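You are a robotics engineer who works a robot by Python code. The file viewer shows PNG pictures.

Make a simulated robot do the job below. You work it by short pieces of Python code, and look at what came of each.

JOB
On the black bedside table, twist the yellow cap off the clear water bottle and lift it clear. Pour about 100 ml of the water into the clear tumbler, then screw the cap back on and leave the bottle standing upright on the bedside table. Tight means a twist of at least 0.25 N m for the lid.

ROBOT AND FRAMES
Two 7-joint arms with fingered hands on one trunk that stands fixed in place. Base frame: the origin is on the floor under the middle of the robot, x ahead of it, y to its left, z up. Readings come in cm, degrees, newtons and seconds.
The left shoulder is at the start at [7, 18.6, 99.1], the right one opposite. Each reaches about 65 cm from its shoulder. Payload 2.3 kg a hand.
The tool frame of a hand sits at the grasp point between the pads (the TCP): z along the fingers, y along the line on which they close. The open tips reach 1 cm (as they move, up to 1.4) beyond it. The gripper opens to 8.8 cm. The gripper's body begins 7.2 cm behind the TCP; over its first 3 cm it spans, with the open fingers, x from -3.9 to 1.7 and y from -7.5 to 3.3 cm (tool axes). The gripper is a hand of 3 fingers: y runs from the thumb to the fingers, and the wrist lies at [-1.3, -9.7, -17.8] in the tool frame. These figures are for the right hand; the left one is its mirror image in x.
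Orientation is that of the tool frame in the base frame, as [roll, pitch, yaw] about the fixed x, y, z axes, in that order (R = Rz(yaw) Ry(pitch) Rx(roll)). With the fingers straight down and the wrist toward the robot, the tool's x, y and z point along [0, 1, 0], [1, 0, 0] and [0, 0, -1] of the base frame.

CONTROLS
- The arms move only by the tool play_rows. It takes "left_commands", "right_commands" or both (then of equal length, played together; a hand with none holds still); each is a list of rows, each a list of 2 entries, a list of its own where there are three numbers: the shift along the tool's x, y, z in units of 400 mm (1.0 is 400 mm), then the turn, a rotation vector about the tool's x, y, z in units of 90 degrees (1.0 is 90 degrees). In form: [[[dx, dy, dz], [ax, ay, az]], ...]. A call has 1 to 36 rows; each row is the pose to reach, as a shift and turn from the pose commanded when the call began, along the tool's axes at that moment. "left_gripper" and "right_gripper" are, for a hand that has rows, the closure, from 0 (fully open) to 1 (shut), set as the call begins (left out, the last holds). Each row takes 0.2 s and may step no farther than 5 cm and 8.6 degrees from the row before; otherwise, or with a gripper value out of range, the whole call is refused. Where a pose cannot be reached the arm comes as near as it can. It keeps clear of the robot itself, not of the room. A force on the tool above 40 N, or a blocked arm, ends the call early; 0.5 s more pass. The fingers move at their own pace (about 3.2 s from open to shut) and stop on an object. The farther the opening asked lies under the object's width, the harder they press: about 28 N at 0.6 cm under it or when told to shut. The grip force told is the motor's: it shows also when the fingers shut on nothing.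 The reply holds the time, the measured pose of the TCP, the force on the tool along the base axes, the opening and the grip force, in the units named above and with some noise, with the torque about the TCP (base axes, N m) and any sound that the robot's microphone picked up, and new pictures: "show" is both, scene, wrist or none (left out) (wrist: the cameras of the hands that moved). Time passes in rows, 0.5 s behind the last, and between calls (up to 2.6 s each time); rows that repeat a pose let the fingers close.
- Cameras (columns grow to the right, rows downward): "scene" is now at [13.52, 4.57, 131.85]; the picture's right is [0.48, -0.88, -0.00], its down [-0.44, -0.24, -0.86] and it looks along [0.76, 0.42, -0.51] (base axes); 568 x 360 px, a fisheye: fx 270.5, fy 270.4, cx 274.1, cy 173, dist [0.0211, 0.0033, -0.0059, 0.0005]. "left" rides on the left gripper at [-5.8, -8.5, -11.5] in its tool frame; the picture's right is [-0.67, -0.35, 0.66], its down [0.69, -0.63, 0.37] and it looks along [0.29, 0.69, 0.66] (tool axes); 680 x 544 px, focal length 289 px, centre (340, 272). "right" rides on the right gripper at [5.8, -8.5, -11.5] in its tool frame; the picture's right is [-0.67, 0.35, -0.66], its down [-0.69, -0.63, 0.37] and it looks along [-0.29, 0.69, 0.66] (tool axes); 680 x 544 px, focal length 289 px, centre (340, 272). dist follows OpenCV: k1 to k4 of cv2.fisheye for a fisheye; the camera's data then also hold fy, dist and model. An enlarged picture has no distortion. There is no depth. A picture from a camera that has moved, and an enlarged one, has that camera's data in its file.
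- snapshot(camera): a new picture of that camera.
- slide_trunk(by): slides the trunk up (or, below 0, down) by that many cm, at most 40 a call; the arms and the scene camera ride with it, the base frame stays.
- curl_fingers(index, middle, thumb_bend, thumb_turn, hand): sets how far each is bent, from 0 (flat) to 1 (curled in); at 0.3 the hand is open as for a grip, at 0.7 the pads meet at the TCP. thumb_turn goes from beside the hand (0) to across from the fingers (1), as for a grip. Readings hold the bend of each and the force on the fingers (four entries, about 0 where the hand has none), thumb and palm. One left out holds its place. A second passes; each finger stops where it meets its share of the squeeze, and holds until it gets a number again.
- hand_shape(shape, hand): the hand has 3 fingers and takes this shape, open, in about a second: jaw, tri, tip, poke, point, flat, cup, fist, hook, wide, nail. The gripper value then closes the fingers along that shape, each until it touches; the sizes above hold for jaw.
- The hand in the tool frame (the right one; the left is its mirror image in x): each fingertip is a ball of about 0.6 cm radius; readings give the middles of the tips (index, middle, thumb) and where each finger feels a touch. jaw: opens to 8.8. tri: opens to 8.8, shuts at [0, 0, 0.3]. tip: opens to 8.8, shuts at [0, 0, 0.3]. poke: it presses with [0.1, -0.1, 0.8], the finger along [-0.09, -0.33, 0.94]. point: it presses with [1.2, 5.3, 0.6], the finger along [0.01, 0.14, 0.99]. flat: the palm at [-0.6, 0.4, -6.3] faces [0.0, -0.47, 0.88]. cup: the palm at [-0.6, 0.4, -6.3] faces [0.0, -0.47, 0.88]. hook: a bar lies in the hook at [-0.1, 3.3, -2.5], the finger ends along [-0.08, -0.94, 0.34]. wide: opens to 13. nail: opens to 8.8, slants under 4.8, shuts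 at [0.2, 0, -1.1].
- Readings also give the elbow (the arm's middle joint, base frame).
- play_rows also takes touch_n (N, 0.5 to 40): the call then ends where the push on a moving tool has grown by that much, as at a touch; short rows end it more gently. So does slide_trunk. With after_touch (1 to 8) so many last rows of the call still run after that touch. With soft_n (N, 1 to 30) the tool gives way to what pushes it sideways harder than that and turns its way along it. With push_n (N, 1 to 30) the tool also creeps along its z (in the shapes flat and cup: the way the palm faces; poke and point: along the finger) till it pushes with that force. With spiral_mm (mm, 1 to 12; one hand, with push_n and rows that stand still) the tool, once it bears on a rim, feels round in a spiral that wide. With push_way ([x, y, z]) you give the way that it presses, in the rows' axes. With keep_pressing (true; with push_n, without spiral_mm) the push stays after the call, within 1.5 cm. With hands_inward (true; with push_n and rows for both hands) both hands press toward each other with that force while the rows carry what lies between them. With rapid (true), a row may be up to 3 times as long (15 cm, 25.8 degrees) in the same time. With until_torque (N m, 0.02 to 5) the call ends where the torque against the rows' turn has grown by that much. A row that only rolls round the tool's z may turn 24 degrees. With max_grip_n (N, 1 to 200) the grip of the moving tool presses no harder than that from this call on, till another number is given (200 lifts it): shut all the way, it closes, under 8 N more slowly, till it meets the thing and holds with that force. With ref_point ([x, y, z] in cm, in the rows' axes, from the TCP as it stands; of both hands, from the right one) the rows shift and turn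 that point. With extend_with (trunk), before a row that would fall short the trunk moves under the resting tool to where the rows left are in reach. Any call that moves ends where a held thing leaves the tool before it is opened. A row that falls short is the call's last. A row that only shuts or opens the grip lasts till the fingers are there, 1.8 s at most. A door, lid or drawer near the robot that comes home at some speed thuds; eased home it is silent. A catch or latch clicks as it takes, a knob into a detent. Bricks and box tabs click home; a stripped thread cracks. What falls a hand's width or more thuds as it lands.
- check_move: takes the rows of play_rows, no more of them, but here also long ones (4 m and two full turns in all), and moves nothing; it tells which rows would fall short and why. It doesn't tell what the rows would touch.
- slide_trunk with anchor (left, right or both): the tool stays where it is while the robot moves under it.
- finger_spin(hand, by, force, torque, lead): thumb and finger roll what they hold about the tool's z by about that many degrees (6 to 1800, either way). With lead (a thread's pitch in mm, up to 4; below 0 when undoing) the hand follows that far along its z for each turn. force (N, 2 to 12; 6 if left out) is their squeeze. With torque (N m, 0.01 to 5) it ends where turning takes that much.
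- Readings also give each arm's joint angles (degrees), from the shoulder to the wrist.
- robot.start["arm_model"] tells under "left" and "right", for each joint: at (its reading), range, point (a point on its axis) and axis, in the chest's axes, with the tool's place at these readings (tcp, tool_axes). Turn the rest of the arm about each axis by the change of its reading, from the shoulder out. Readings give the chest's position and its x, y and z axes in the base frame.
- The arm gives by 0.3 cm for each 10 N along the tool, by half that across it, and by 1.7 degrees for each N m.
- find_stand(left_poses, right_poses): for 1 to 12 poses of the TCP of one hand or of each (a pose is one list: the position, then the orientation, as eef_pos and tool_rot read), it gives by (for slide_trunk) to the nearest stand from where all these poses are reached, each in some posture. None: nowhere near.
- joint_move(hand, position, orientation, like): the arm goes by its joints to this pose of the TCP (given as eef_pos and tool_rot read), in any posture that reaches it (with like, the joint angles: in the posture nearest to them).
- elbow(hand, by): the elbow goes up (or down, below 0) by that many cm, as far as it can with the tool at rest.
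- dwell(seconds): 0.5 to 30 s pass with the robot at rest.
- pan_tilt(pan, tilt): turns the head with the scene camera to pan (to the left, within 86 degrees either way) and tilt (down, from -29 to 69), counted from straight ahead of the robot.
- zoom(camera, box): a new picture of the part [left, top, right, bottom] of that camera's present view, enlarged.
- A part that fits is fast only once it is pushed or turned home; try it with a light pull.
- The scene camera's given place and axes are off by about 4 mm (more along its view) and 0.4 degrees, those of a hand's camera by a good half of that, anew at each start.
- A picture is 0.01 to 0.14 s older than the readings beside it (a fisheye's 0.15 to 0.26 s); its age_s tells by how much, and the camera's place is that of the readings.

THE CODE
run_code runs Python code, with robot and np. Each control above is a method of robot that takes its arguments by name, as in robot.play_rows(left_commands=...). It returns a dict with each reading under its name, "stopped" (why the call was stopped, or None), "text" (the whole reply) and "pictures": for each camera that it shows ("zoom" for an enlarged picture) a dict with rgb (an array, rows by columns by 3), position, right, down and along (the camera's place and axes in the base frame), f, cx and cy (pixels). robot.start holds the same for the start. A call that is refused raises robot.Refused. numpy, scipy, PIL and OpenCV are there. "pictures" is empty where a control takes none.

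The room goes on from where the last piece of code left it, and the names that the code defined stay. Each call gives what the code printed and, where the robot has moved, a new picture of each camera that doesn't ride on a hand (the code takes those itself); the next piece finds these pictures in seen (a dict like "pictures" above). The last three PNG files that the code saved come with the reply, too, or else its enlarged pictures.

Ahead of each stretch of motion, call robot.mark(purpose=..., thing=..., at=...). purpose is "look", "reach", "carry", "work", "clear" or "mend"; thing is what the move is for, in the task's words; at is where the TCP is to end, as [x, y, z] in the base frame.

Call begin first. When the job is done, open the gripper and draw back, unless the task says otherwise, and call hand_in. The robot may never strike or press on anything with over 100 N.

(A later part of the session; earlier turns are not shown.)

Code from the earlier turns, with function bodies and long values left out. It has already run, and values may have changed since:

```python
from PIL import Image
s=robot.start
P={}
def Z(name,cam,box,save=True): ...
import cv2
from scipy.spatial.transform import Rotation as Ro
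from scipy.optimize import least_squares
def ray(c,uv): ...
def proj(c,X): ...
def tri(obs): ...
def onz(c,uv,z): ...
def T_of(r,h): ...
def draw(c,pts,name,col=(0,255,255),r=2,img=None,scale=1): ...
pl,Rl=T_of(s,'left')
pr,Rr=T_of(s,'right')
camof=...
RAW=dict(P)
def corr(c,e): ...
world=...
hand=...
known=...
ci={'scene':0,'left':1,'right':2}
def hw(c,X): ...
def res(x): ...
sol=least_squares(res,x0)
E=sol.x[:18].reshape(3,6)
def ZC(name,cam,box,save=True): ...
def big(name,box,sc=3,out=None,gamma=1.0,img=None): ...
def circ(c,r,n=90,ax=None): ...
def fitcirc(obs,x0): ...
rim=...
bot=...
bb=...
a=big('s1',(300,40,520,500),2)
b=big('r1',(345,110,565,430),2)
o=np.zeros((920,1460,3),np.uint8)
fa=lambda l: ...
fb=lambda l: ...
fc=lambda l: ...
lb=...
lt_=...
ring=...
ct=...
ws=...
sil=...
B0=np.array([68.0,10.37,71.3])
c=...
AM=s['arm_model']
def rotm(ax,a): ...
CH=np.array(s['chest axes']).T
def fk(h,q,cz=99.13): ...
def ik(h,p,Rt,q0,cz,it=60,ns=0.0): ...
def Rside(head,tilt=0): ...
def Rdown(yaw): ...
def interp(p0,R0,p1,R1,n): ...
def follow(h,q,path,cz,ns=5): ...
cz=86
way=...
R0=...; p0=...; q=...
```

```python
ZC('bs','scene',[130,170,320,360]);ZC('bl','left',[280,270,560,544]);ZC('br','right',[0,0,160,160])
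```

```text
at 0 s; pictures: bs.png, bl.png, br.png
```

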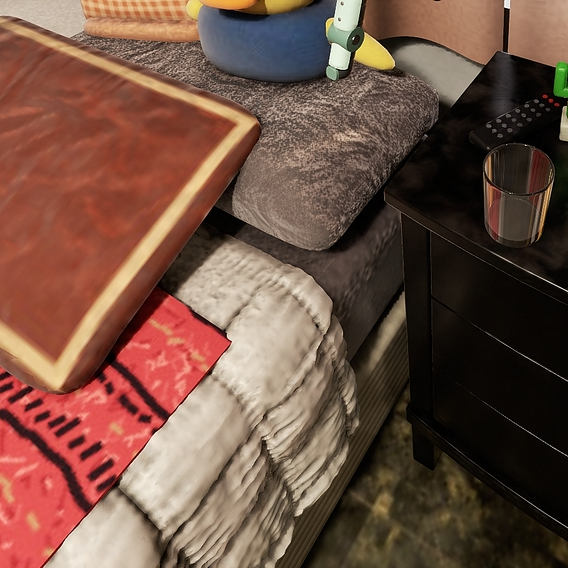

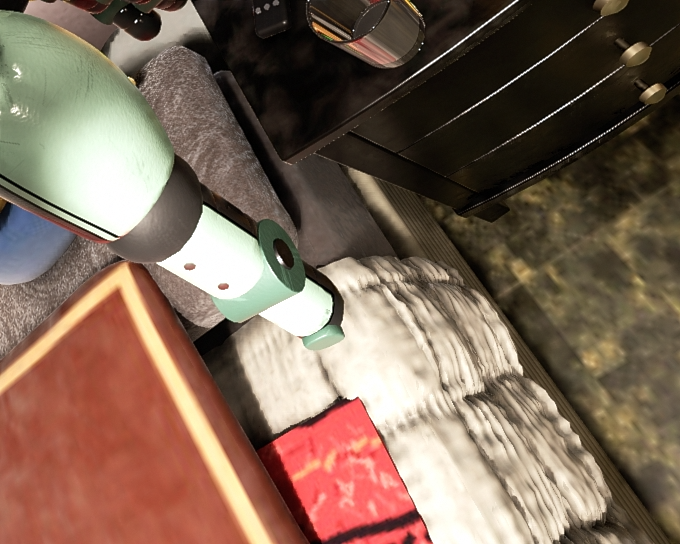

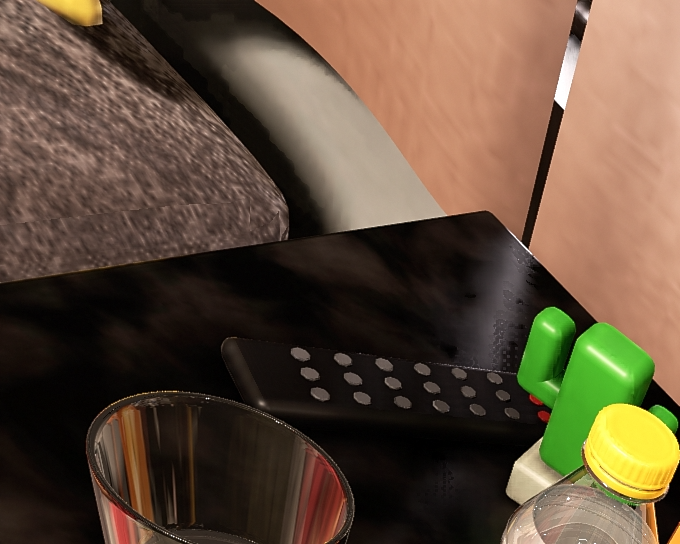

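```python
print(tri([('bs',(231,342)),('bl',(358,398))]),tri([('bs',(250,122)),('bl',(123,268))]),tri([('bs',(386,194)),('bl',(284,160))]))
rng=np.random.default_rng(0)
def allik(h,p,Rt,cz,n=40):
    rg=np.array(AM[h]['range']);S=[]
    for i in range(n):
        q,e=ik(h,np.array(p,float),Rt,rng.uniform(rg[:,0],rg[:,1])*.8,cz,it=80)
        if e<0.05 and all(np.abs(q-a).max()>20 for a in S): S.append(q)
    return sorted(S,key=lambda q:(q[5]>0,q[2]))
for n,p1,R1 in way:
    print(n)
    for q in allik('left',p1,R1,cz): print('  ',np.round(q),fk('left',q,cz)[2][3])
```

```text
(array([41.06, 51.29, 53.  ]), [0.07, 0.07]) (array([64.45, 67.3 , 65.97]), [0.03, 0.03]) (array([60.07, 38.51, 68.96]), [0.07, 0.07])
pre
   [ 144.   -4.    9.  102. -155.  -52. -109.] [ 22.37  16.71 103.03]
   [144. -23.  -8. 102.  23.  44.  97.] [ 21.35   9.93 101.78]
   [142.   5.  17. 102.  24.  56.  61.] [ 22.95  19.88 102.55]
   [126.  29.  47. 102.  17.  67.  29.] [24.83 28.11 97.06]
   [105.  38.  77. 102.   9.  72.   6.] [25.89 30.98 90.55]
   [ 76.  36. 115. 102.  -2.  74. -19.] [26.53 30.28 82.26]
   [ 61.  26. 137. 102.  -9.  72. -38.] [26.48 27.29 77.22]
grasp
   [ 105.  -20.  -18.   45. -129.  -30. -113.] [28.66 11.49 89.5 ]
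   [ 75.   7. 117.  45. 158. -43. 172.] [29.48 19.36 80.83]
   [104. -22. -25.  45.  55.  27.  71.] [28.46 10.75 89.14]
   [105.  -8.  14.  45.  34.  39.  50.] [29.45 14.99 89.84]
   [102.   0.  35.  45.  22.  43.  37.] [29.85 17.28 88.86]
   [90.  9. 73. 45.  1. 46. 16.] [30.03 19.79 85.43]
   [ 79.   9. 103.  45. -15.  45.  -0.] [29.73 19.87 82.23]
lift
   [ 130.  -23.    2.   80. -141.  -43. -107.] [24.57  9.57 97.85]
   [ 58.   3. 142.  80. 154. -59. 140.] [27.55 18.55 75.5 ]
   [130. -23.   2.  80.  39.  43.  73.] [24.57  9.57 97.85]
   [118.   6.  42.  80.  23.  61.  36.] [28.03 19.54 95.39]
   [107.  15.  63.  80.  13.  66.  20.] [29.03 22.48 91.58]
   [ 83.  18. 100.  80.  -5.  68.  -7.] [29.38 23.64 83.6 ]
   [ 69.  13. 122.  80. -16.  65. -24.] [28.74 21.89 79.  ]
out
   [ 151.  -17.   21.  126. -160.  -70.  -93.] [ 19.55  10.93 103.7 ]
   [ 40.  11. 139. 126. 162. -75. 129.] [23.01 21.64 69.67]
   [153. -23.  18. 126.  21.  67.  93.] [ 18.54   8.98 103.43]
   [105.  30.  71. 126.   3.  86.  16.] [27.49 28.14 90.54]
   [ 72.  31. 106. 126.  -8.  84. -14.] [27.01 28.39 80.03]
   [ 49.  20. 129. 126. -15.  79. -38.] [24.79 24.81 72.69]
   [ 34.   3. 146. 126. -20.  72. -62.] [21.38 18.61 67.96]
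stat
   [ 117.    8.   32.  136.  164.  -94. -125.] [28.3  20.63 94.56]
   [ 55.  39.  96. 136. 153. -66. 172.] [23.02 31.21 75.23]
   [ 33.  33. 118. 136. 156. -57. 152.] [19.06 29.52 69.67]
   [ 16.  22. 136. 136. 164. -50. 128.] [14.72 25.63 65.45]
   [131. -23.  17. 136.   0.  99.  92.] [24.22  9.04 97.95]
   [112.  16.  38. 136. -19.  91.  46.] [28.59 23.37 92.53]
   [ 80.  37.  70. 136. -27.  76.  12.] [26.36 30.46 81.94]
   [ 35.  34. 117. 136. -24.  58. -27.] [19.37 29.72 70.04]
   [  6.   9. 147. 136.  -6.  47. -75.] [11.21 20.96 63.47]
prepour
   [ 139.  -23.  -18.  126. -150.  -74.  -89.] [ 22.65  10.29 100.71]
   [ 68.  60. 109. 126. 159. -88. 158.] [19.59 37.4  81.67]
   [ 38.  46. 147. 126. 152. -78. 136.] [18.91 34.16 73.88]
   [143.   1.  -2. 126.  23.  86.  67.] [ 22.52  19.22 102.99]
   [140.  30.  16. 126.   9.  94.  38.] [ 21.81  29.29 100.  ]
   [114.  57.  55. 126.  -9.  94.   3.] [20.53 36.67 90.5 ]
   [ 63.  59. 115. 126. -22.  87. -25.] [19.49 37.21 80.66]
   [ 38.  47. 146. 126. -28.  78. -43.] [18.94 34.34 74.13]
pour
   [  44.   -5. -139.   66.  -62.  -33. -134.] [24.34 18.24 70.78]
   [  68.  -16.  -92.   66. -106.  -61. -130.] [28.04 14.55 77.44]
   [  80.  -14.  -70.   66. -123.  -72. -136.] [29.29 15.15 81.14]
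   [  99.    5.  -22.   66. -164.  -90. -160.] [29.83 21.55 87.5 ]
   [ 77.  47.  75.  66. 120. -71. 154.] [23.79 33.73 81.49]
   [  43.   -3. -143.   66.  124.   31.   44.] [24.05 18.78 70.45]
   [ 77. -15. -74.  66.  61.  70.  46.] [29.08 14.93 80.39]
   [ 92.  -6. -43.  66.  36.  84.  33.] [30.04 17.86 85.17]
   [101.  10. -15.  66.   9.  91.  16.] [29.56 22.97 87.93]
   [ 96.  37.  34.  66. -36.  84. -13.] [26.28 31.24 85.94]
   [  42.   37.  146.   66. -103.   41.  -31.] [21.26 31.22 73.01]
at 0 s; pictures: none, as the robot has not moved
```

```python
def yawrange(c,cz):
    q0=np.array(s['right_joint angles']);q,em,_=follow('right',q0,interp(pr-[0,0,99.13-cz],Rr,np.array(c,float),Rdown(40),20),cz)
    if em>0.5: return None
    out=[]
    for sg in(-1,1):
        qq=q.copy();y=40
        while abs(y)<400:
            q2,e=ik('right',np.array(c,float),Rdown(y+sg*5),qq,cz,ns=8)
            if e>0.1 or q2[3]<12: break
            qq=q2;y+=sg*5
        out.append((y,np.round(qq)))
    return out
for dz in(2,-6,-14):
    for c in([32,-4],[36,-4],[40,-4],[36,2],[36,-10],[40,-10],[44,-4]):
        print(dz,c,yawrange(c+[90+dz],90))
```

```text
2 [32, -4] [(-95, array([ 157.,  -19.,   43.,   64.,  -27., -115.,  137.])), (155, array([ 124.,    9.,   82.,   55.,  -22., -114.,  -94.]))]
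2 [36, -4] [(-85, array([ 149.,  -18.,   47.,   55.,  -40., -115.,  127.])), (140, array([ 122.,    5.,   78.,   38.,  -23., -115.,  -90.]))]
2 [40, -4] [(-75, array([ 141.,  -19.,   48.,   45.,  -51., -113.,  113.])), (120, array([ 119.,    1.,   76.,   20.,  -27., -114.,  -83.]))]
2 [36, 2] [(-60, array([ 147.,  -22.,   62.,   52.,  -53., -111.,  114.])), (130, array([ 120.,   -3.,   84.,   33.,  -27., -107.,  -78.]))]
2 [36, -10] [(-105, array([ 151.,  -14.,   30.,   60.,  -30., -115.,  132.])), (135, array([ 124.,   20.,   77.,   51.,  -25., -113.,  -89.]))]
2 [40, -10] [(-95, array([ 143.,  -16.,   31.,   46.,  -39., -115.,  120.])), (120, array([ 122.,   13.,   72.,   31.,  -25., -114.,  -86.]))]
2 [44, -4] [(-65, array([ 133.,  -22.,   44.,   28.,  -57., -110.,   95.])), (95, array([121.,   4.,  71.,  23., -26., -99., -66.]))]
-6 [32, -4] [(-135, array([ 143.,  -23.,   29.,   63.,   -6., -111.,  171.])), (190, array([ 120.,    2.,   70.,   61.,  -27., -115., -130.]))]
-6 [36, -4] [(-115, array([ 135.,  -22.,   36.,   52.,  -26., -114.,  156.])), (165, array([ 114.,    2.,   72.,   44.,  -28., -115., -116.]))]
-6 [40, -4] [(-95, array([ 130.,  -22.,   42.,   46.,  -44., -112.,  137.])), (140, array([ 110.,    0.,   73.,   28.,  -29., -112., -103.]))]
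-6 [36, 2] [(-70, array([ 138.,  -23.,   59.,   63.,  -52., -104.,  134.])), (155, array([ 110.,  -10.,   78.,   29.,  -30., -113., -105.]))]
-6 [36, -10] [(-150, array([ 136.,  -18.,   10.,   55.,   -2., -115.,  168.])), (165, array([ 117.,   15.,   68.,   56.,  -29., -115., -120.]))]
-6 [40, -10] [(-120, array([ 130.,  -17.,   25.,   46.,  -29., -114.,  146.])), (140, array([ 113.,   13.,   68.,   40.,  -28., -111., -107.]))]
-6 [44, -4] [(-80, array([ 125.,  -23.,   41.,   37.,  -54., -107.,  118.])), (115, array([ 108.,   -1.,   71.,   16.,  -29., -105.,  -89.]))]
-14 [32, -4] None
-14 [36, -4] [(10, array([169., -22.,  23., 129., -24.,   4.,  48.])), (225, array([ 111.,  -11.,   60.,   52.,  -47., -115., -170.]))]
-14 [40, -4] [(5, array([161., -23.,  19., 118., -18.,  -2.,  43.])), (155, array([ 100.,   -4.,   68.,   25.,  -35., -111., -122.]))]
-14 [36, 2] [(25, array([164., -21.,  30., 120., -35.,   1.,  48.])), (170, array([ 100.,  -14.,   72.,   29.,  -37., -112., -123.]))]
-14 [36, -10] [(0, array([169., -20.,  14., 136., -25.,   7.,  49.])), (235, array([ 110.,    6.,   69.,   75.,  -60., -115., -172.]))]
-14 [40, -10] [(-5, array([162., -21.,  10., 124., -12.,   0.,  39.])), (165, array([ 103.,    5.,   62.,   35.,  -35., -114., -135.]))]
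-14 [44, -4] [(0, array([153., -23.,  15., 105., -23., -10.,  50.])), (120, array([100.,   6.,  71.,  32., -33., -93., -95.]))]
at 0 s; pictures: none, as the robot has not moved
```

```python
B=np.array([68.2,10.4,71.25]);G=np.array([61.9,21.1,80.4]);HD=-29
Rg=Rside(HD);pg=np.array([B[0],B[1],83.0])+0.5*Rg[:,2]
ppre=pg-9*Rg[:,2]+[0,0,6]
qpre,e=ik('left',ppre+[0,0,10],Rg,[90,25,90,90,0,65,0],99.13);print(ppre,qpre,e)
q0=np.array(s['left_joint angles'])
for t in np.linspace(0,1,11):
    pp,RR,pts,_=fk('left',q0+(qpre-q0)*t);print(round(t,1),pp,pts[5],RR[:,2])
print(ik('left',pg,Rg,qpre,89.1))
print(robot.find_stand(left_poses=[list(pg)+list(Ro.from_matrix(Rg).as_euler('xyz',degrees=True))]))
eul=Ro.from_matrix(Rg).as_euler('xyz',degrees=True);print(eul,np.abs(Ro.from_euler('xyz',eul,degrees=True).as_matrix()-Rg).max())
```

```text
[60.77 14.52 89.  ] [88.14 37.71 89.31 93.14 -2.45 63.48  1.95] 8.03914608400949e-05
0.0 [ 39.33  22.3  112.24] [ 29.57  23.56 129.98] [ 0. -0. -1.]
0.1 [ 43.47  16.58 110.6 ] [ 32.84  22.15 126.96] [ 0.08 -0.15 -0.99]
0.2 [ 46.37  11.   109.61] [ 35.54  20.82 123.68] [ 0.12 -0.34 -0.93]
0.3 [ 48.45   6.22 109.4 ] [ 37.7   19.58 120.25] [ 0.15 -0.54 -0.83]
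0.4 [ 50.2    2.8  109.82] [ 39.32  18.46 116.76] [ 0.18 -0.71 -0.68]
0.5 [ 52.06   1.05 110.46] [ 40.46  17.47 113.28] [ 0.22 -0.84 -0.49]
0.6 [ 54.22   1.1  110.73] [ 41.15  16.61 109.88] [ 0.3  -0.91 -0.29]
0.7 [ 56.6    2.83 110.02] [ 41.46  15.89 106.59] [ 0.43 -0.9  -0.11]
0.8 [ 58.85   5.93 107.88] [ 41.42  15.33 103.47] [ 0.58 -0.82  0.01]
0.9 [ 60.43   9.99 104.15] [ 41.09  14.92 100.51] [ 0.74 -0.67  0.05]
1.0 [60.77 14.52 99.  ] [40.51 14.67 97.73] [ 0.87 -0.48  0.  ]
(array([ 80.71,   8.93,  87.75,  41.9 , -13.78,  42.28,  13.87]), np.float64(0.0021909572945305396))
{'stopped': None, 'text': 'by: None', 'by': None, 'pictures': {}}
[29. 90.  0.] 1.6653345369377348e-16
at 0 s; pictures: scene
```

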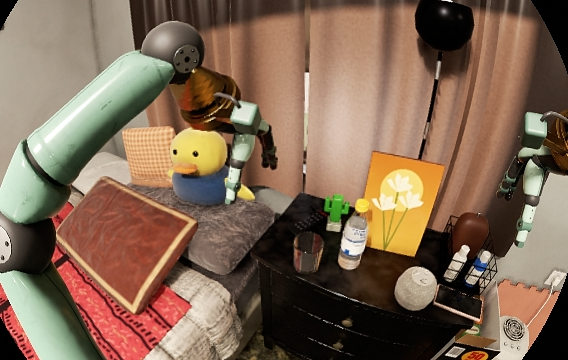

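```python
import warnings;warnings.filterwarnings('ignore')
def EU(Rm): return [float(v) for v in Ro.from_matrix(Rm).as_euler('xyz',degrees=True)]
def FL(v): return [float(x) for x in v]
for hd in(-29,-37):
    for d in(0.5,0,-0.5,-1,-2,-4):
        Rm=Rside(hd);pp=np.array([B[0],B[1],83.0])+d*Rm[:,2]
        print(hd,d,robot.find_stand(left_poses=[FL(pp)+EU(Rm)])['by'])
def rows_from(p0,R0,path):
    return [[FL(R0.T@(np.array(p_)-p0)/40),FL(Ro.from_matrix(R0.T@R_).as_rotvec(degrees=True)/90)] for p_,R_ in path]
print(robot.check_move(left_commands=rows_from(pl,Rl,[(pg+[0,0,12],Rg)]))['text'])
```

```text
-29 0.5 None
-29 0 -20.0
-29 -0.5 -20.0
-29 -1 -20.0
-29 -2 -20.0
-29 -4 -20.0
-37 0.5 -20.0
-37 0 -20.0
-37 -0.5 -20.0
-37 -1 -20.0
-37 -2 -20.0
-37 -4 -20.0
every row is in reach
left fingertips at the last pose, as now bent (base frame): [[71.1, 14.3, 95.6], [71.3, 14.4, 94.2], [66.3, 5.7, 95.0]]
at 0 s; pictures: scene
```

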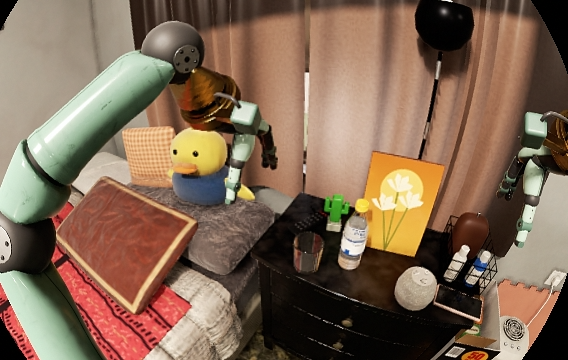

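```python
for dz in(10,12):
    for d in(0.5,1,1.5):
        print(dz,d,robot.check_move(left_commands=rows_from(pl,Rl,[(pg+[0,0,dz]+d*Rg[:,2],Rg)]))['text'][:120])
for like in([130,15,30,93,25,55,50],[115,30,55,93,14,60,25],[100,35,75,93,5,62,10],[88,37,89,93,-2,63,2],[70,33,115,93,-10,62,-20]):
    q1,e=ik('left',ppre+[0,0,12],Rg,like,99.13)
    pp=np.array([fk('left',q0+(q1-q0)*t)[0] for t in np.linspace(0,1,21)])
    print(q1,np.linalg.norm(np.diff(pp,axis=0),axis=1).sum(),pp[10])
```

```text
10 0.5 every row is in reach
left fingertips at the last pose, as now bent (base frame): [[71.6, 14.1, 93.6], [71.7, 14.1, 92.2
10 1 every row is in reach
left fingertips at the last pose, as now bent (base frame): [[72.0, 13.9, 93.6], [72.1, 13.9, 92.2
10 1.5 every row is in reach
left fingertips at the last pose, as now bent (base frame): [[72.4, 13.6, 93.6], [72.6, 13.7, 92.2
12 0.5 every row is in reach
left fingertips at the last pose, as now bent (base frame): [[71.6, 14.1, 95.6], [71.7, 14.1, 94.2
12 1 every row is in reach
left fingertips at the last pose, as now bent (base frame): [[72.0, 13.9, 95.6], [72.1, 13.9, 94.2
12 1.5 every row is in reach
left fingertips at the last pose, as now bent (base frame): [[72.4, 13.6, 95.6], [72.6, 13.7, 94.2
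[129.96  15.46  27.05  93.2   15.92  56.4   50.04] 37.959113709061285 [ 53.65   6.03 108.88]
[115.65  31.01  53.84  93.21   9.52  61.3   25.09] 41.214632867770845 [ 53.     4.52 110.95]
[101.49  36.66  75.16  93.22   4.55  63.04   9.35] 44.68069377109729 [ 52.28   2.61 111.61]
[91.06 37.75 90.03 93.23  1.19 63.49 -0.71] 47.86133732817684 [ 51.56   0.89 111.9 ]
[ 71.92  33.87 117.76  93.23  -5.25  62.88 -19.96] 56.48890624941173 [ 49.41  -3.28 112.48]
at 0 s; pictures: scene
```

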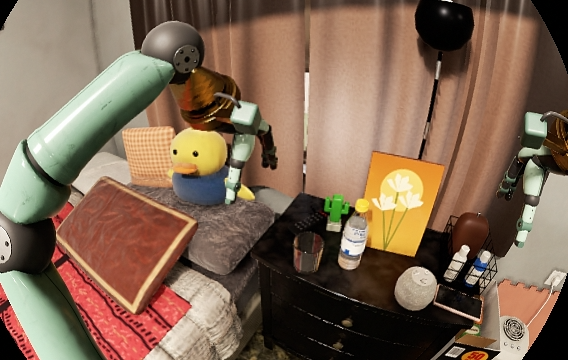

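```python
CMD={'left':(pl.copy(),Rl.copy()),'right':(pr.copy(),Rr.copy())};LOG=[]
def show(r,hs=('left','right')):
    global last;last=r;LOG.append(r)
    print('t',r['clock'],'stopped',r['stopped'],'chest',r.get('chest position'),[ (k,v) for k,v in r.items() if 'sound' in k or 'heard' in k])
    for h in hs:
        if h+'_eef_pos' not in r: continue
        p_,R_=T_of(r,h)
        print(' ',h,p_,'dp',p_-CMD[h][0],'dR',Ro.from_matrix(R_@CMD[h][1].T).as_rotvec(degrees=True),'F',r[h+'_wrist_force'],'M',r[h+'_moment'],'open',r[h+'_opening'],r[h+'_gripper_force'],'ff',r[h+'_finger forces'],'q',r[h+'_joint angles'])
robot.mark(purpose='reach',thing='clear water bottle',at=FL(pg))
r=robot.joint_move(hand='left',position=FL(ppre+[0,0,11]),orientation=EU(Rg),like=[101,36.7,75,93,4.5,63,9])
CMD['left']=(ppre+[0,0,11],Rg);show(r)
if r['stopped'] is None:
    r=robot.slide_trunk(by=-11)
    for h in CMD: CMD[h]=(CMD[h][0]-[0,0,11],CMD[h][1])
    show(r)
    r=robot.pan_tilt(pan=5,tilt=42);show(r);print(r['text'])
    ZC('l2','left',[0,0,680,544]);ZC('s2','scene',[170,70,350,250]);ZC('r2','right',[0,0,300,300])
```

```text
t 3.1 stopped None chest [0.51, 0.12, 99.0] []
  left [60.94 14.63 99.76] dp [ 0.17  0.11 -0.24] dR [-0.05 -0.09 -0.2 ] F [-0.3, -0.2, 0.1] M [0.0, 0.01, 0.0] open 8.77 0.1 ff [0.1, 0.0, 0.0, 0.0, 0.0, 0.1] q [102.0, 36.6, 72.5, 94.0, 3.1, 63.4, 12.3]
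  right [ 44.04 -11.7  114.47] dp [ 0.03  0.03 -0.01] dR [0. 0. 0.] F [0.7, -0.1, 0.0] M [0.0, 0.01, 0.0] open 8.78 0.0 ff [0.0, 0.0, 0.0, 0.1, 0.0, 0.1] q [159.4, -4.4, 11.1, 37.9, -7.1, -84.6, 10.2]
t 5.0 stopped None chest [0.39, 0.22, 88.14] []
  left [60.71 14.56 89.02] dp [-0.06  0.04  0.02] dR [ 0.03 -0.2  -0.3 ] F [-0.7, 0.0, 0.0] M [0.03, 0.01, 0.01] open 8.77 0.1 ff [0.1, 0.0, 0.0, 0.0, 0.0, 0.0] q [101.9, 36.7, 72.7, 94.2, 3.1, 63.5, 12.1]
  right [ 43.97 -11.55 103.45] dp [-0.04  0.18 -0.03] dR [-0.1  0.   0. ] F [-0.4, 0.3, 0.0] M [-0.07, -0.02, 0.0] open 8.78 0.0 ff [0.0, 0.1, 0.0, 0.1, 0.1, 0.0] q [159.5, -4.3, 11.2, 38.2, -7.3, -84.3, 10.3]
t 6.3 stopped None chest [0.39, 0.21, 88.14] []
  left [60.85 14.64 88.99] dp [ 0.08  0.12 -0.01] dR [-0.05 -0.09 -0.2 ] F [0.2, 0.1, -0.1] M [-0.02, 0.01, 0.0] open 8.77 0.1 ff [0.0, 0.1, 0.1, 0.1, 0.1, 0.0] q [101.8, 36.7, 72.7, 94.1, 3.0, 63.4, 12.2]
  right [ 44.   -11.56 103.41] dp [-0.01  0.17 -0.07] dR [0. 0. 0.] F [0.5, -0.9, 0.2] M [0.02, 0.01, 0.0] open 8.78 0.1 ff [0.0, 0.0, 0.0, 0.0, 0.0, 0.0] q [159.5, -4.3, 11.2, 38.3, -7.3, -84.2, 10.4]
clock: 6.3
left_eef_pos: [60.85, 14.64, 88.99]
left_tool_rot: [0.5, 89.9, -28.7]
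left_wrist_force: [0.2, 0.1, -0.1]
left_moment: [-0.02, 0.01, 0.0]
left_opening: 8.77
left_gripper_force: 0.1
left_shape: jaw
left_bend: [0.3, 0.3, 0.3, 0.97]
left_finger forces: [0.0, 0.1, 0.1, 0.1, 0.1, 0.0]
left_fingertips: [[-0.46, 4.92, 0.2], [0.88, 5.01, 0.24], [-0.03, -5.0, 0.15]]
left_joint angles: [101.8, 36.7, 72.7, 94.1, 3.0, 63.4, 12.2]
left_elbow: [26.43, 30.44, 91.24]
right_eef_pos: [44.0, -11.56, 103.41]
right_tool_rot: [-180.0, 0.1, 90.0]
right_wrist_force: [0.5, -0.9, 0.2]
right_moment: [0.02, 0.01, 0.0]
right_opening: 8.78
right_gripper_force: 0.1
right_shape: jaw
right_bend: [0.3, 0.3, 0.3, 0.97]
right_finger forces: [0.0, 0.0, 0.0, 0.0, 0.0, 0.0]
right_fingertips: [[0.5, 4.89, 0.17], [-0.9, 5.03, 0.29], [-0.1, -5.06, 0.11]]
right_joint angles: [159.5, -4.3, 11.2, 38.3, -7.3, -84.2, 10.4]
right_elbow: [16.95, -16.54, 108.8]
trunk travel left (down, up): [-43.9, 40.1]
chest position: [0.39, 0.21, 88.14]
chest axes: [[1.0, 0.0, -0.0052], [0.0, 1.0, -0.001], [0.0052, 0.001, 1.0]]
head pan, tilt: [4.9, 42.1]
at 6 s; pictures: scene, l2.png, s2.png, r2.png
```

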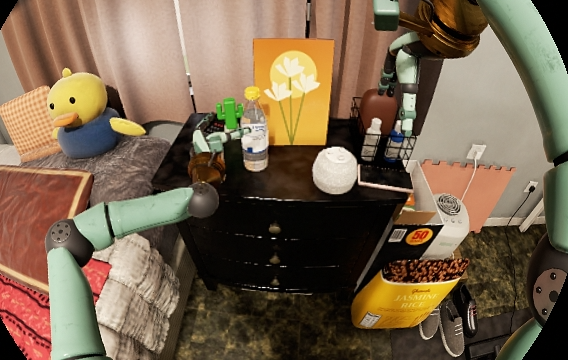

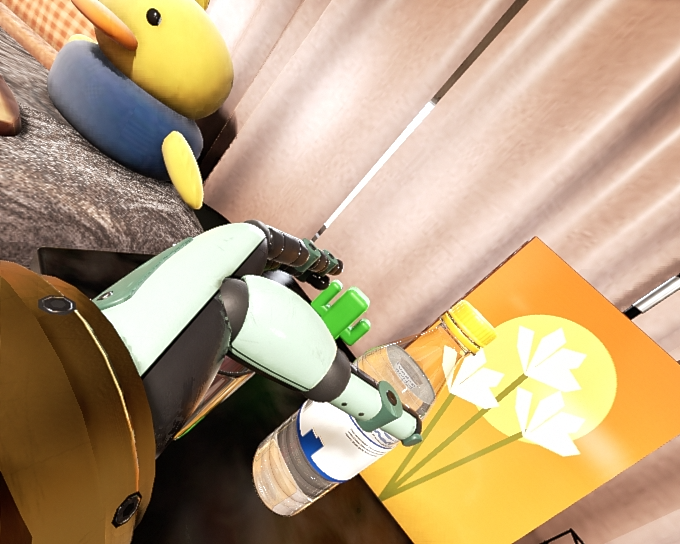

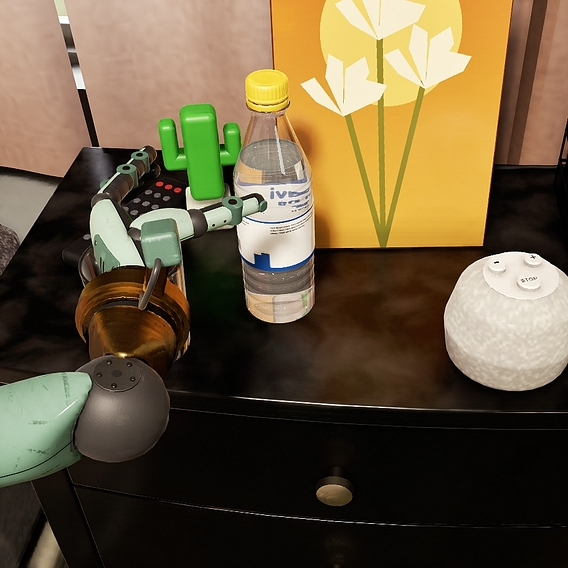

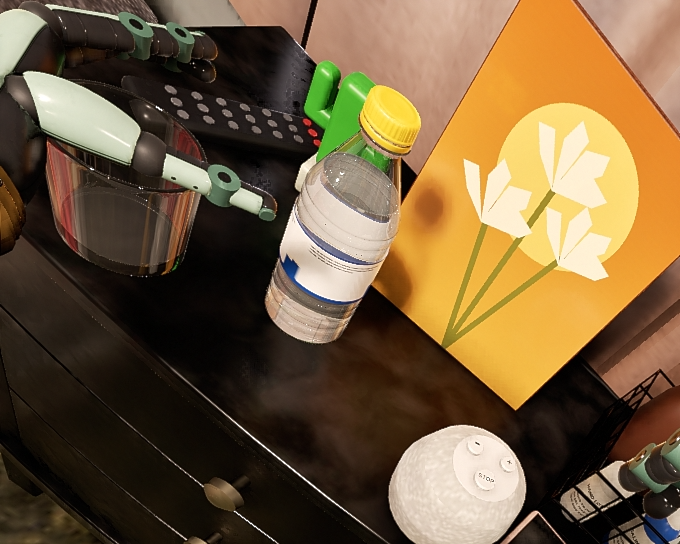

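```python
ZC('l3','left',[240,280,540,520],False);ZC('l4','left',[400,280,520,376],False);ZC('s3','scene',[210,80,305,175],False);ZC('r3','right',[90,35,230,200],False)
rings=[(0.35,3.1),(6.3,3.22),(11.2,3.22),(15.65,2.5),(19.95,1.63),(21.85,1.54)]
def bpts(Bp,ax=np.array([0,0,1.]),n=40): return np.vstack([circ(Bp+h*ax,r_,n,ax) for h,r_ in rings])
a=draw('l3',bpts(B),None,r=1,col=(255,0,0));b=draw('l4',bpts(B),None,r=1,col=(255,0,0));Image.fromarray(np.hstack([a,b])).save('o1.png')
a=draw('s3',bpts(B),None,r=1,col=(255,0,0));b=draw('r3',bpts(B),None,r=1,col=(255,0,0));Image.fromarray(np.hstack([a[:544],b])).save('o2.png')
```

```text
at 6 s; pictures: o1.png, o2.png
```

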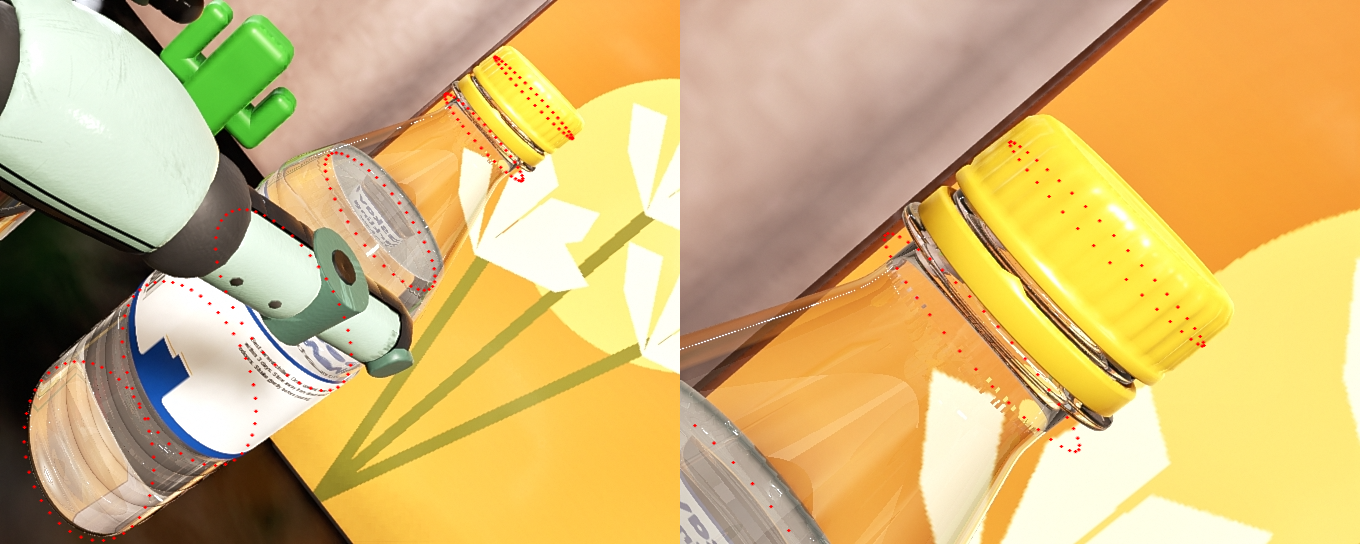

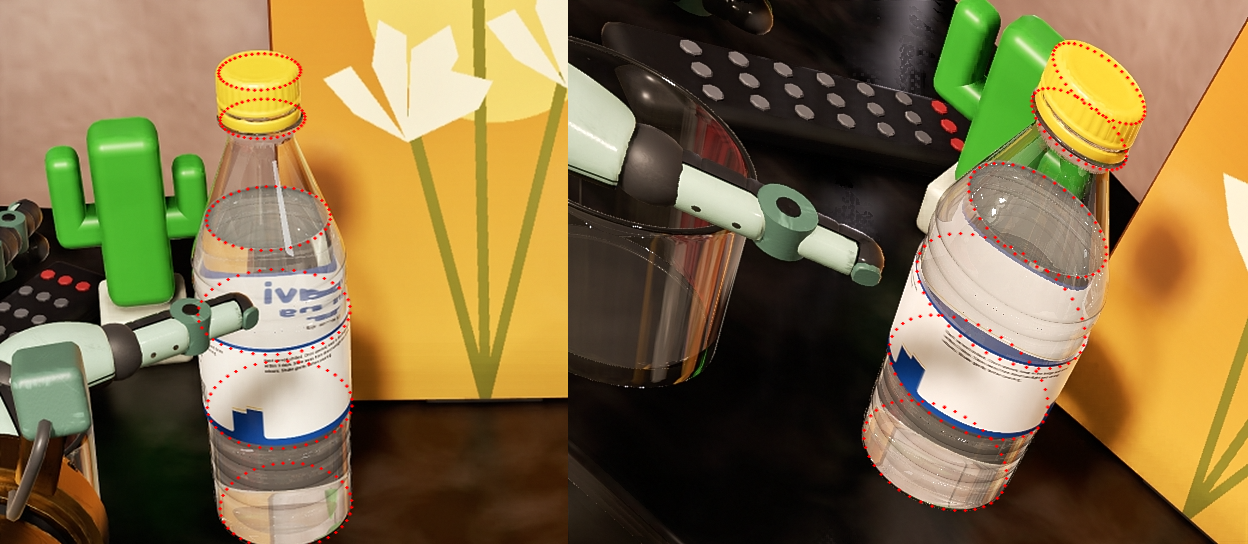

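```python
camof.update({'l2':'left','l3':'left','l4':'left','s2':'scene','s3':'scene','r2':'right','r3':'right'})
world=world[1:]
world[0]+=[('s3',(263,412)),('r3',(353,362)),('l3',(189,377))]
world[1]+=[('r3',(144,94))];world[2]+=[('r3',(123,47))]
world[3]+=[('s3',(487,398)),('r3',(645,516)),('l3',(318,499))]
world[4]+=[('s2',(483,245)),('r2',(515,410))];world[5]+=[('l2',(533,237))]
world[6]+=[('s2',(334,494)),('r2',(217,495))];world[9]+=[('s2',(529,279)),('r2',(486,475))]
world.append([('z0',(339,135)),('r1',(615,184)),('s3',(324,76)),('r3',(655,175)),('l4',(252,370))])
hand[0]+=[('s3',(153,350)),('r3',(128,209))];hand[1]+=[('s3',(175,343)),('r3',(164,223))];hand[2]+=[('s3',(191,311)),('r3',(222,207))]
hand[3]+=[('r2',(136,21))];hand[4]+=[('r2',(181,33))]
pl2,Rl2=T_of(last,'left')
def hw(c,X):
    X=np.array(X,float)
    if c in('s3','r3','r2'): return pl2+Rl2@X
    return pl+Rl@X if c in('hl2','lt') else pr+Rr@(X*[-1,1,1])
x0=np.r_[E.ravel(),np.concatenate([tri(o)[0] for o in world]),sol.x[-15:]]
sol=least_squares(res,x0,loss='soft_l1');E=sol.x[:18].reshape(3,6)
print(E,sol.cost,len(sol.fun));print(sol.x[18:].reshape(-1,3))
for k,v in camof.items(): P[k]=corr(RAW[k],E[ci[v]])
for n,o,x0 in[('rim',rim,[61,21,81,4]),('bot',bot,[61,21,71,3.5]),('bb',bb,[67,10,71,3]),('lb',lb+[('l3',[(128,330),(145,395),(185,442),(230,460)])],[68,10,78,3.2]),('lt',lt_,[68,10,82,3.2]),('ring',ring,[68,10,91,1.5]),('ct',ct,[68,10,93,1.5]),('ws',ws+[('l3',[(334,160),(350,146),(400,187),(441,260),(430,288),(370,240)])],[67,10,87,3])]: print(n,fitcirc(o,x0))
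```

```text
[[-0.15  0.2   0.26 -0.22 -0.15  0.13]
 [-0.12 -0.16 -0.38  0.06 -0.12 -0.19]
 [ 0.23  0.35 -0.37  0.19 -0.41  0.09]] 82.02236674101025 279
[[ 64.1   10.51  80.37]
 [ 72.53  27.86  74.03]
 [ 73.51  30.02  74.1 ]
 [ 76.54   1.28  72.38]
 [ 77.37  -8.36  72.52]
 [ 79.61  11.68 101.91]
 [ 54.36   4.49  61.91]
 [ 54.87   4.34  45.16]
 [ 54.67   4.22  28.92]
 [ 60.49  -9.61  81.92]
 [ 77.43   9.2   88.66]
 [ -0.23  -4.68  -3.76]
 [ -0.21  -4.98  -2.99]
 [ -0.87  -4.66  -1.69]
 [ -1.38   3.74  -3.06]
 [ -1.18   4.49  -1.06]]
rim (array([61.32, 20.99, 81.19,  3.98]), np.float64(0.06120292504559472))
bot (array([61.11, 20.91, 72.26,  3.37]), np.float64(0.029368530465091636))
bb (array([67.33, 10.37, 72.58,  3.05]), np.float64(0.03610682926837334))
lb (array([67.4 , 10.39, 78.54,  3.27]), np.float64(0.07862073266468024))
lt (array([67.73, 10.4 , 83.06,  3.3 ]), np.float64(0.04858313942889309))
ring (array([67.57, 10.41, 91.8 ,  1.6 ]), np.float64(0.039486650844616826))
ct (array([67.54, 10.44, 93.66,  1.52]), np.float64(0.03985659554558869))
ws (array([67.27, 10.38, 87.58,  2.46]), np.float64(0.11388605719351938))
at 6 s; pictures: none, as the robot has not moved
```

```python
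def res(x,verbose=False):
    E=x[:18].reshape(3,6);W=x[18:18+3*len(world)].reshape(-1,3);H=x[18+3*len(world):].reshape(-1,3)
    C={k:corr(RAW[k],E[ci[v]]) for k,v in camof.items()};r=[]
    def add(c,uv,X,sg,ex=0):
        d=np.linalg.norm(X-C[c]['position']);s_=np.sqrt(sg**2+(C[c]['f']*np.hypot(ex/d,0.001))**2)
        e=(proj(C[c],X)[0]-uv)/s_;r.extend(e)
        if verbose and np.abs(e).max()>1.5: print(c,uv,e)
    for X,ob in zip(W,world):
        for c,uv in ob: add(c,uv,X,1.2,0.02)
    for X,ob in zip(H,hand):
        for c,uv in ob: add(c,uv,hw(c,X),1.2,0.04)
    for X,ob in known:
        for c,uv in ob: add(c,uv,hw(c,X),1.5,0.12)
    r.extend(E[0]/[.4,.4,.6,.4,.4,.4]);r.extend(E[1]/[.22,.22,.33,.22,.22,.22]);r.extend(E[2]/[.22,.22,.33,.22,.22,.22])
    return np.array(r)
sol=least_squares(res,sol.x,loss='cauchy',f_scale=1.5);E=sol.x[:18].reshape(3,6);res(sol.x,True)
print(E,sol.cost,len(sol.fun));print(sol.x[18:].reshape(-1,3));cov=np.linalg.inv(sol.jac.T@sol.jac);print(np.sqrt(np.diag(cov))[:24])
for k,v in camof.items(): P[k]=corr(RAW[k],E[ci[v]])
for n,o,x0 in[('rim',rim,[61,21,81,4]),('bot',bot,[61,21,71,3.5]),('bb',bb,[67,10,71,3]),('lb',lb+[('l3',[(128,330),(145,395),(185,442),(230,460)])],[68,10,78,3.2]),('lt',lt_,[68,10,82,3.2]),('ring',ring,[68,10,91,1.5]),('ct',ct,[68,10,93,1.5]),('ws',ws+[('l3',[(334,160),(350,146),(400,187),(441,260),(430,288),(370,240)])],[67,10,87,3])]: print(n,fitcirc(o,x0))
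```

```text
r3 (353, 362) [0.58 3.62]
r3 (645, 516) [-15.49  -0.08]
r2 (217, 495) [3.22 0.19]
tb (242, 250) [9.28 0.74]
L0 (588, 125) [-0.27 -1.6 ]
s3 (153, 350) [0.15 2.08]
s3 (175, 343) [-0.03  1.86]
r2 (136, 21) [0.02 1.57]
[[-0.13  0.22  0.23 -0.2  -0.18  0.15]
 [-0.13 -0.17 -0.34  0.04 -0.12 -0.15]
 [ 0.27  0.36 -0.32  0.24 -0.47  0.09]] 40.65231874945962 192
[[ 64.07  10.54  80.4 ]
 [ 72.51  27.89  74.05]
 [ 73.48  30.03  74.15]
 [ 76.41   1.35  72.49]
 [ 77.42  -8.34  72.48]
 [ 79.64  11.66 101.88]
 [ 54.78   4.53  61.35]
 [ 54.88   4.38  45.04]
 [ 54.67   4.29  28.88]
 [ 60.56  -9.61  81.9 ]
 [ 77.48   9.23  88.62]
 [ -0.17  -4.62  -3.72]
 [ -0.17  -4.93  -2.97]
 [ -0.82  -4.61  -1.64]
 [ -1.38   3.71  -3.09]
 [ -1.14   4.59  -1.01]]
[0.09 0.1  0.05 0.12 0.11 0.07 0.07 0.06 0.14 0.1  0.11 0.15 0.07 0.06 0.12 0.14 0.15 0.1  0.22 0.07 0.18 0.26 0.16 0.24]
rim (array([61.33, 21.03, 81.18,  3.98]), np.float64(0.06286026551953171))
bot (array([61.13, 20.95, 72.24,  3.37]), np.float64(0.029657029920031577))
bb (array([67.35, 10.41, 72.56,  3.05]), np.float64(0.03616875809075))
lb (array([67.42, 10.42, 78.52,  3.27]), np.float64(0.07556651165556881))
lt (array([67.75, 10.43, 83.04,  3.3 ]), np.float64(0.05065745564150887))
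ring (array([67.6 , 10.43, 91.78,  1.6 ]), np.float64(0.03648844283987458))
ct (array([67.57, 10.46, 93.64,  1.52]), np.float64(0.04343429543277605))
ws (array([67.3 , 10.4 , 87.56,  2.46]), np.float64(0.11386197521283054))
at 6 s; pictures: none, as the robot has not moved
```

```python
B=np.array([67.5,10.43,72.1]);G=np.array([61.3,21.0,81.1])
rings=[(0.35,3.05),(6.35,3.2),(11.15,3.2),(15.3,2.46),(19.7,1.6),(21.6,1.52)]
a=draw('l3',bpts(B),None,r=1,col=(255,0,0));b=draw('l4',bpts(B),None,r=1,col=(255,0,0));Image.fromarray(np.hstack([a,b])).save('o1.png')
# sphere model of the left hand (tool frame)
def caps(a,b,r0,r1=None,n=5): return [(np.array(a)+(np.array(b)-np.array(a))*t,r0+((r1 or r0)-r0)*t) for t in np.linspace(0,1,n)]
hax=np.array([0,.608,.794]);wr=np.array([1.3,-9.7,-17.8])
HS=caps([-.8,2.4,-6.6],[-.5,5.2,-.5],1.0,.8)+caps([1.4,2.4,-6.6],[.9,5.2,-.5],1.0,.8)+caps([0,-3,-8],[0,-5,.1],1.6,.8)+[(wr,3.5),(np.array([-5.8,-9,-12]),2.6)]+[(p_,0.3) for d_ in(6,7.5,9) for p_ in circ(wr+d_*hax,3.6,16,hax)]+caps(wr+9*hax+[1.1,0,0],[2.4,1.8,-7.4],1.6)+caps(wr+9*hax-[1.2,0,0],[0,1.8,-7.4],1.6)
HP=np.array([a for a,b in HS]);HR=np.array([b for a,b in HS])
def dglass(X):
    dr=np.hypot(X[:,0]-G[0],X[:,1]-G[1])-4.0;dz=X[:,2]-G[2];return np.where((dr>0)|(dz>0),np.hypot(np.maximum(dr,0),np.maximum(dz,0)),np.maximum(dr,dz))
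pg=np.array([B[0],B[1],83.0])+0.5*Rg[:,2]
def appr(t): return ppre+(pg-ppre)*np.array([1-(1-t)**1.6,1-(1-t)**1.6,t**1.3])
for t in np.linspace(0,1,11):
    X=appr(t)+HP@Rg.T;d=dglass(X)-HR;db=np.hypot(X[:,0]-B[0],X[:,1]-B[1])-3.2-HR;print(round(t,1),appr(t),d.min().round(2),HP[d.argmin()],db.min().round(2))
```

```text
0.0 [60.77 14.52 89.  ] 4.35 [ 2.4  1.8 -7.4] 5.08
0.1 [61.88 13.85 88.7 ] 3.78 [ 2.4  1.8 -7.4] 4.02
0.2 [62.92 13.22 88.26] 3.22 [ 2.4  1.8 -7.4] 3.11
0.3 [63.88 12.64 87.75] 2.66 [ 2.4  1.8 -7.4] 2.35
0.4 [64.77 12.1  87.18] 2.09 [ 2.4  1.8 -7.4] 1.76
0.5 [65.57 11.62 86.56] 1.49 [ 2.4  1.8 -7.4] 1.35
0.6 [66.28 11.19 85.91] 0.91 [ 2.4  1.8 -7.4] 1.1
0.7 [66.89 10.82 85.23] 0.4 [ 2.4  1.8 -7.4] 0.98
0.8 [67.39 10.52 84.51] 0.08 [ 2.4  1.8 -7.4] 0.73
0.9 [67.76 10.3  83.77] 0.03 [ 2.4  1.8 -7.4] 0.58
1.0 [67.94 10.19 83.  ] 0.15 [ 2.4  1.8 -7.4] 0.52
at 6 s; pictures: o1.png
```

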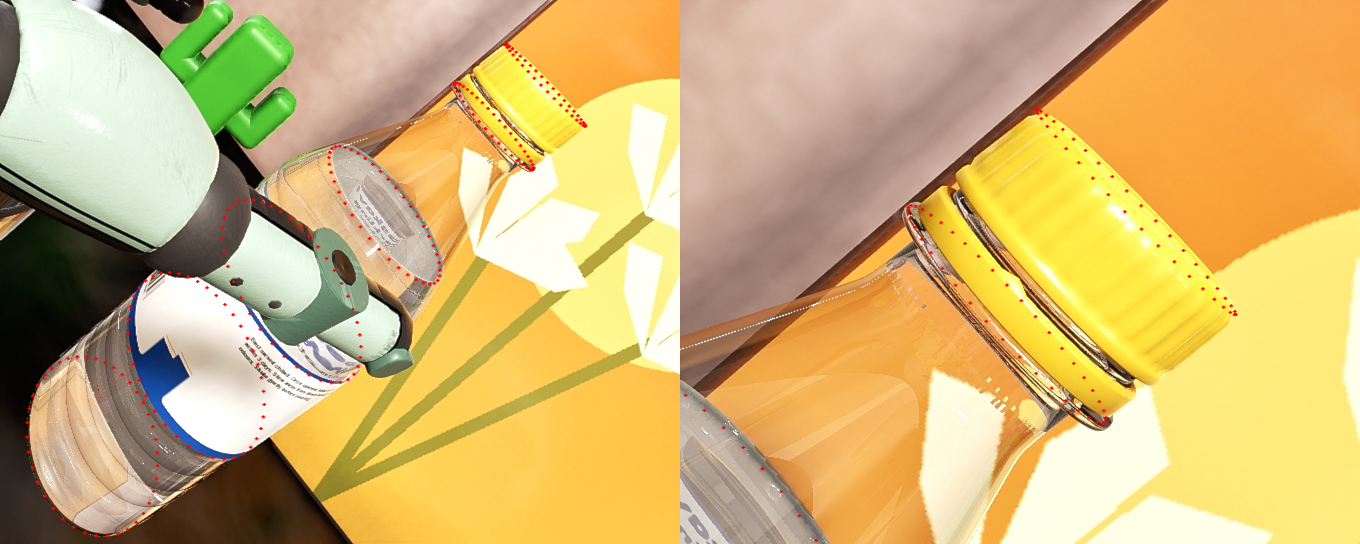

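```python
def dfl(pp,Rm):
    X=pp+HP@Rm.T;d=dglass(X)-HR;db=np.hypot(X[:,0]-B[0],X[:,1]-B[1])-3.2-HR;return d.min().round(2),db.min().round(2)
HD=-17;Rg=Rside(HD);pg=np.array([B[0],B[1],83.4])+0.5*Rg[:,2]
def bez(pts,t):
    pts=[np.array(p_,float) for p_ in pts]
    while len(pts)>1: pts=[a+(b-a)*t for a,b in zip(pts,pts[1:])]
    return pts[0]
sm=lambda t:t*t*(3-2*t)
off=np.array([0.08,0.12,0])
path=[(bez([ppre,pg-off-3.5*Rg[:,2]+[0,0,3.2],pg-off],sm(t)),Rside(-29+(HD+29)*min(1,sm(t)*1.6))) for t in np.linspace(0,1,11)[1:]]
for p_,R_ in path: print(p_,dfl(p_+off,R_))
print(robot.check_move(left_commands=rows_from(*CMD['left'],path))['text'])
print(robot.check_move(left_commands=rows_from(*CMD['left'],path+[(pg+0.5*Rg[:,2],Rg)]))['text'])
```

```text
[60.98 14.34 88.86] (np.float64(4.15), np.float64(4.75))
[61.55 13.85 88.49] (np.float64(3.72), np.float64(4.11))
[62.38 13.19 87.93] (np.float64(3.12), np.float64(3.25))
[63.38 12.46 87.21] (np.float64(2.45), np.float64(2.36))
[64.44 11.76 86.4 ] (np.float64(1.86), np.float64(1.61))
[65.49 11.17 85.55] (np.float64(1.45), np.float64(1.15))
[66.43 10.71 84.75] (np.float64(1.12), np.float64(1.0))
[67.2  10.4  84.06] (np.float64(1.08), np.float64(0.77))
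[67.71 10.22 83.58] (np.float64(1.17), np.float64(0.58))
[67.9  10.16 83.4 ] (np.float64(1.23), np.float64(0.52))
every row is in reach
left fingertips at the last pose, as now bent (base frame): [[69.5, 14.8, 83.9], [69.6, 14.9, 82.5], [66.5, 5.4, 83.4]]
every row is in reach
left fingertips at the last pose, as now bent (base frame): [[70.1, 14.8, 83.9], [70.2, 14.8, 82.5], [67.1, 5.3, 83.4]]
at 6 s; pictures: scene
```

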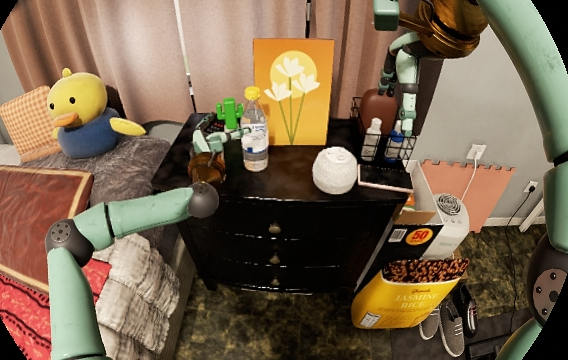

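```python
def play(left=None,right=None,quiet=False,**kw):
    a={}
    for h,pth in(('left',left),('right',right)):
        if pth is not None: a[h+'_commands']=rows_from(*CMD[h],pth)
    r=robot.play_rows(**a,**kw)
    for h,pth in(('left',left),('right',right)):
        if pth is not None:
            CMD[h]=(np.array(pth[-1][0],float),pth[-1][1])
            if r['stopped'] or 'push_n' in kw or 'soft_n' in kw: CMD[h]=T_of(r,h)
    show(r)
    extra=[l for l in r['text'].split('\n') if not l.startswith(('left_','right_','clock','trunk travel','chest','head pan'))]
    if extra: print(extra)
    return r
robot.mark(purpose='reach',thing='clear water bottle',at=FL(pg))
r=play(left=path)
ZC('l5','left',[260,100,620,480]);ZC('s5','scene',[190,75,310,195]);ZC('r5','right',[20,20,230,200])
```

```text
t 8.9 stopped None chest [0.52, -0.06, 88.07] []
  left [68.1  10.14 83.49] dp [ 0.2  -0.02  0.09] dR [-0.19  0.05 -0.2 ] F [-0.5, -0.1, -0.1] M [0.03, 0.01, 0.01] open 8.77 0.1 ff [0.0, 0.0, 0.2, 0.0, 0.1, 0.0] q [87.8, 0.4, 71.9, 37.8, 4.6, 57.2, 15.5]
  right [ 43.92 -11.64 103.47] dp [-0.09  0.09 -0.01] dR [0. 0. 0.] F [0.1, 0.2, 0.2] M [-0.02, 0.01, -0.01] open 8.78 0.0 ff [0.1, 0.0, 0.1, 0.0, 0.0, 0.1] q [159.6, -4.3, 11.2, 38.5, -7.3, -84.2, 10.4]
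["left joints allow a turn about the tool's z of: [30.0, -90.0]"]
at 9 s; pictures: scene, l5.png, s5.png, r5.png
```

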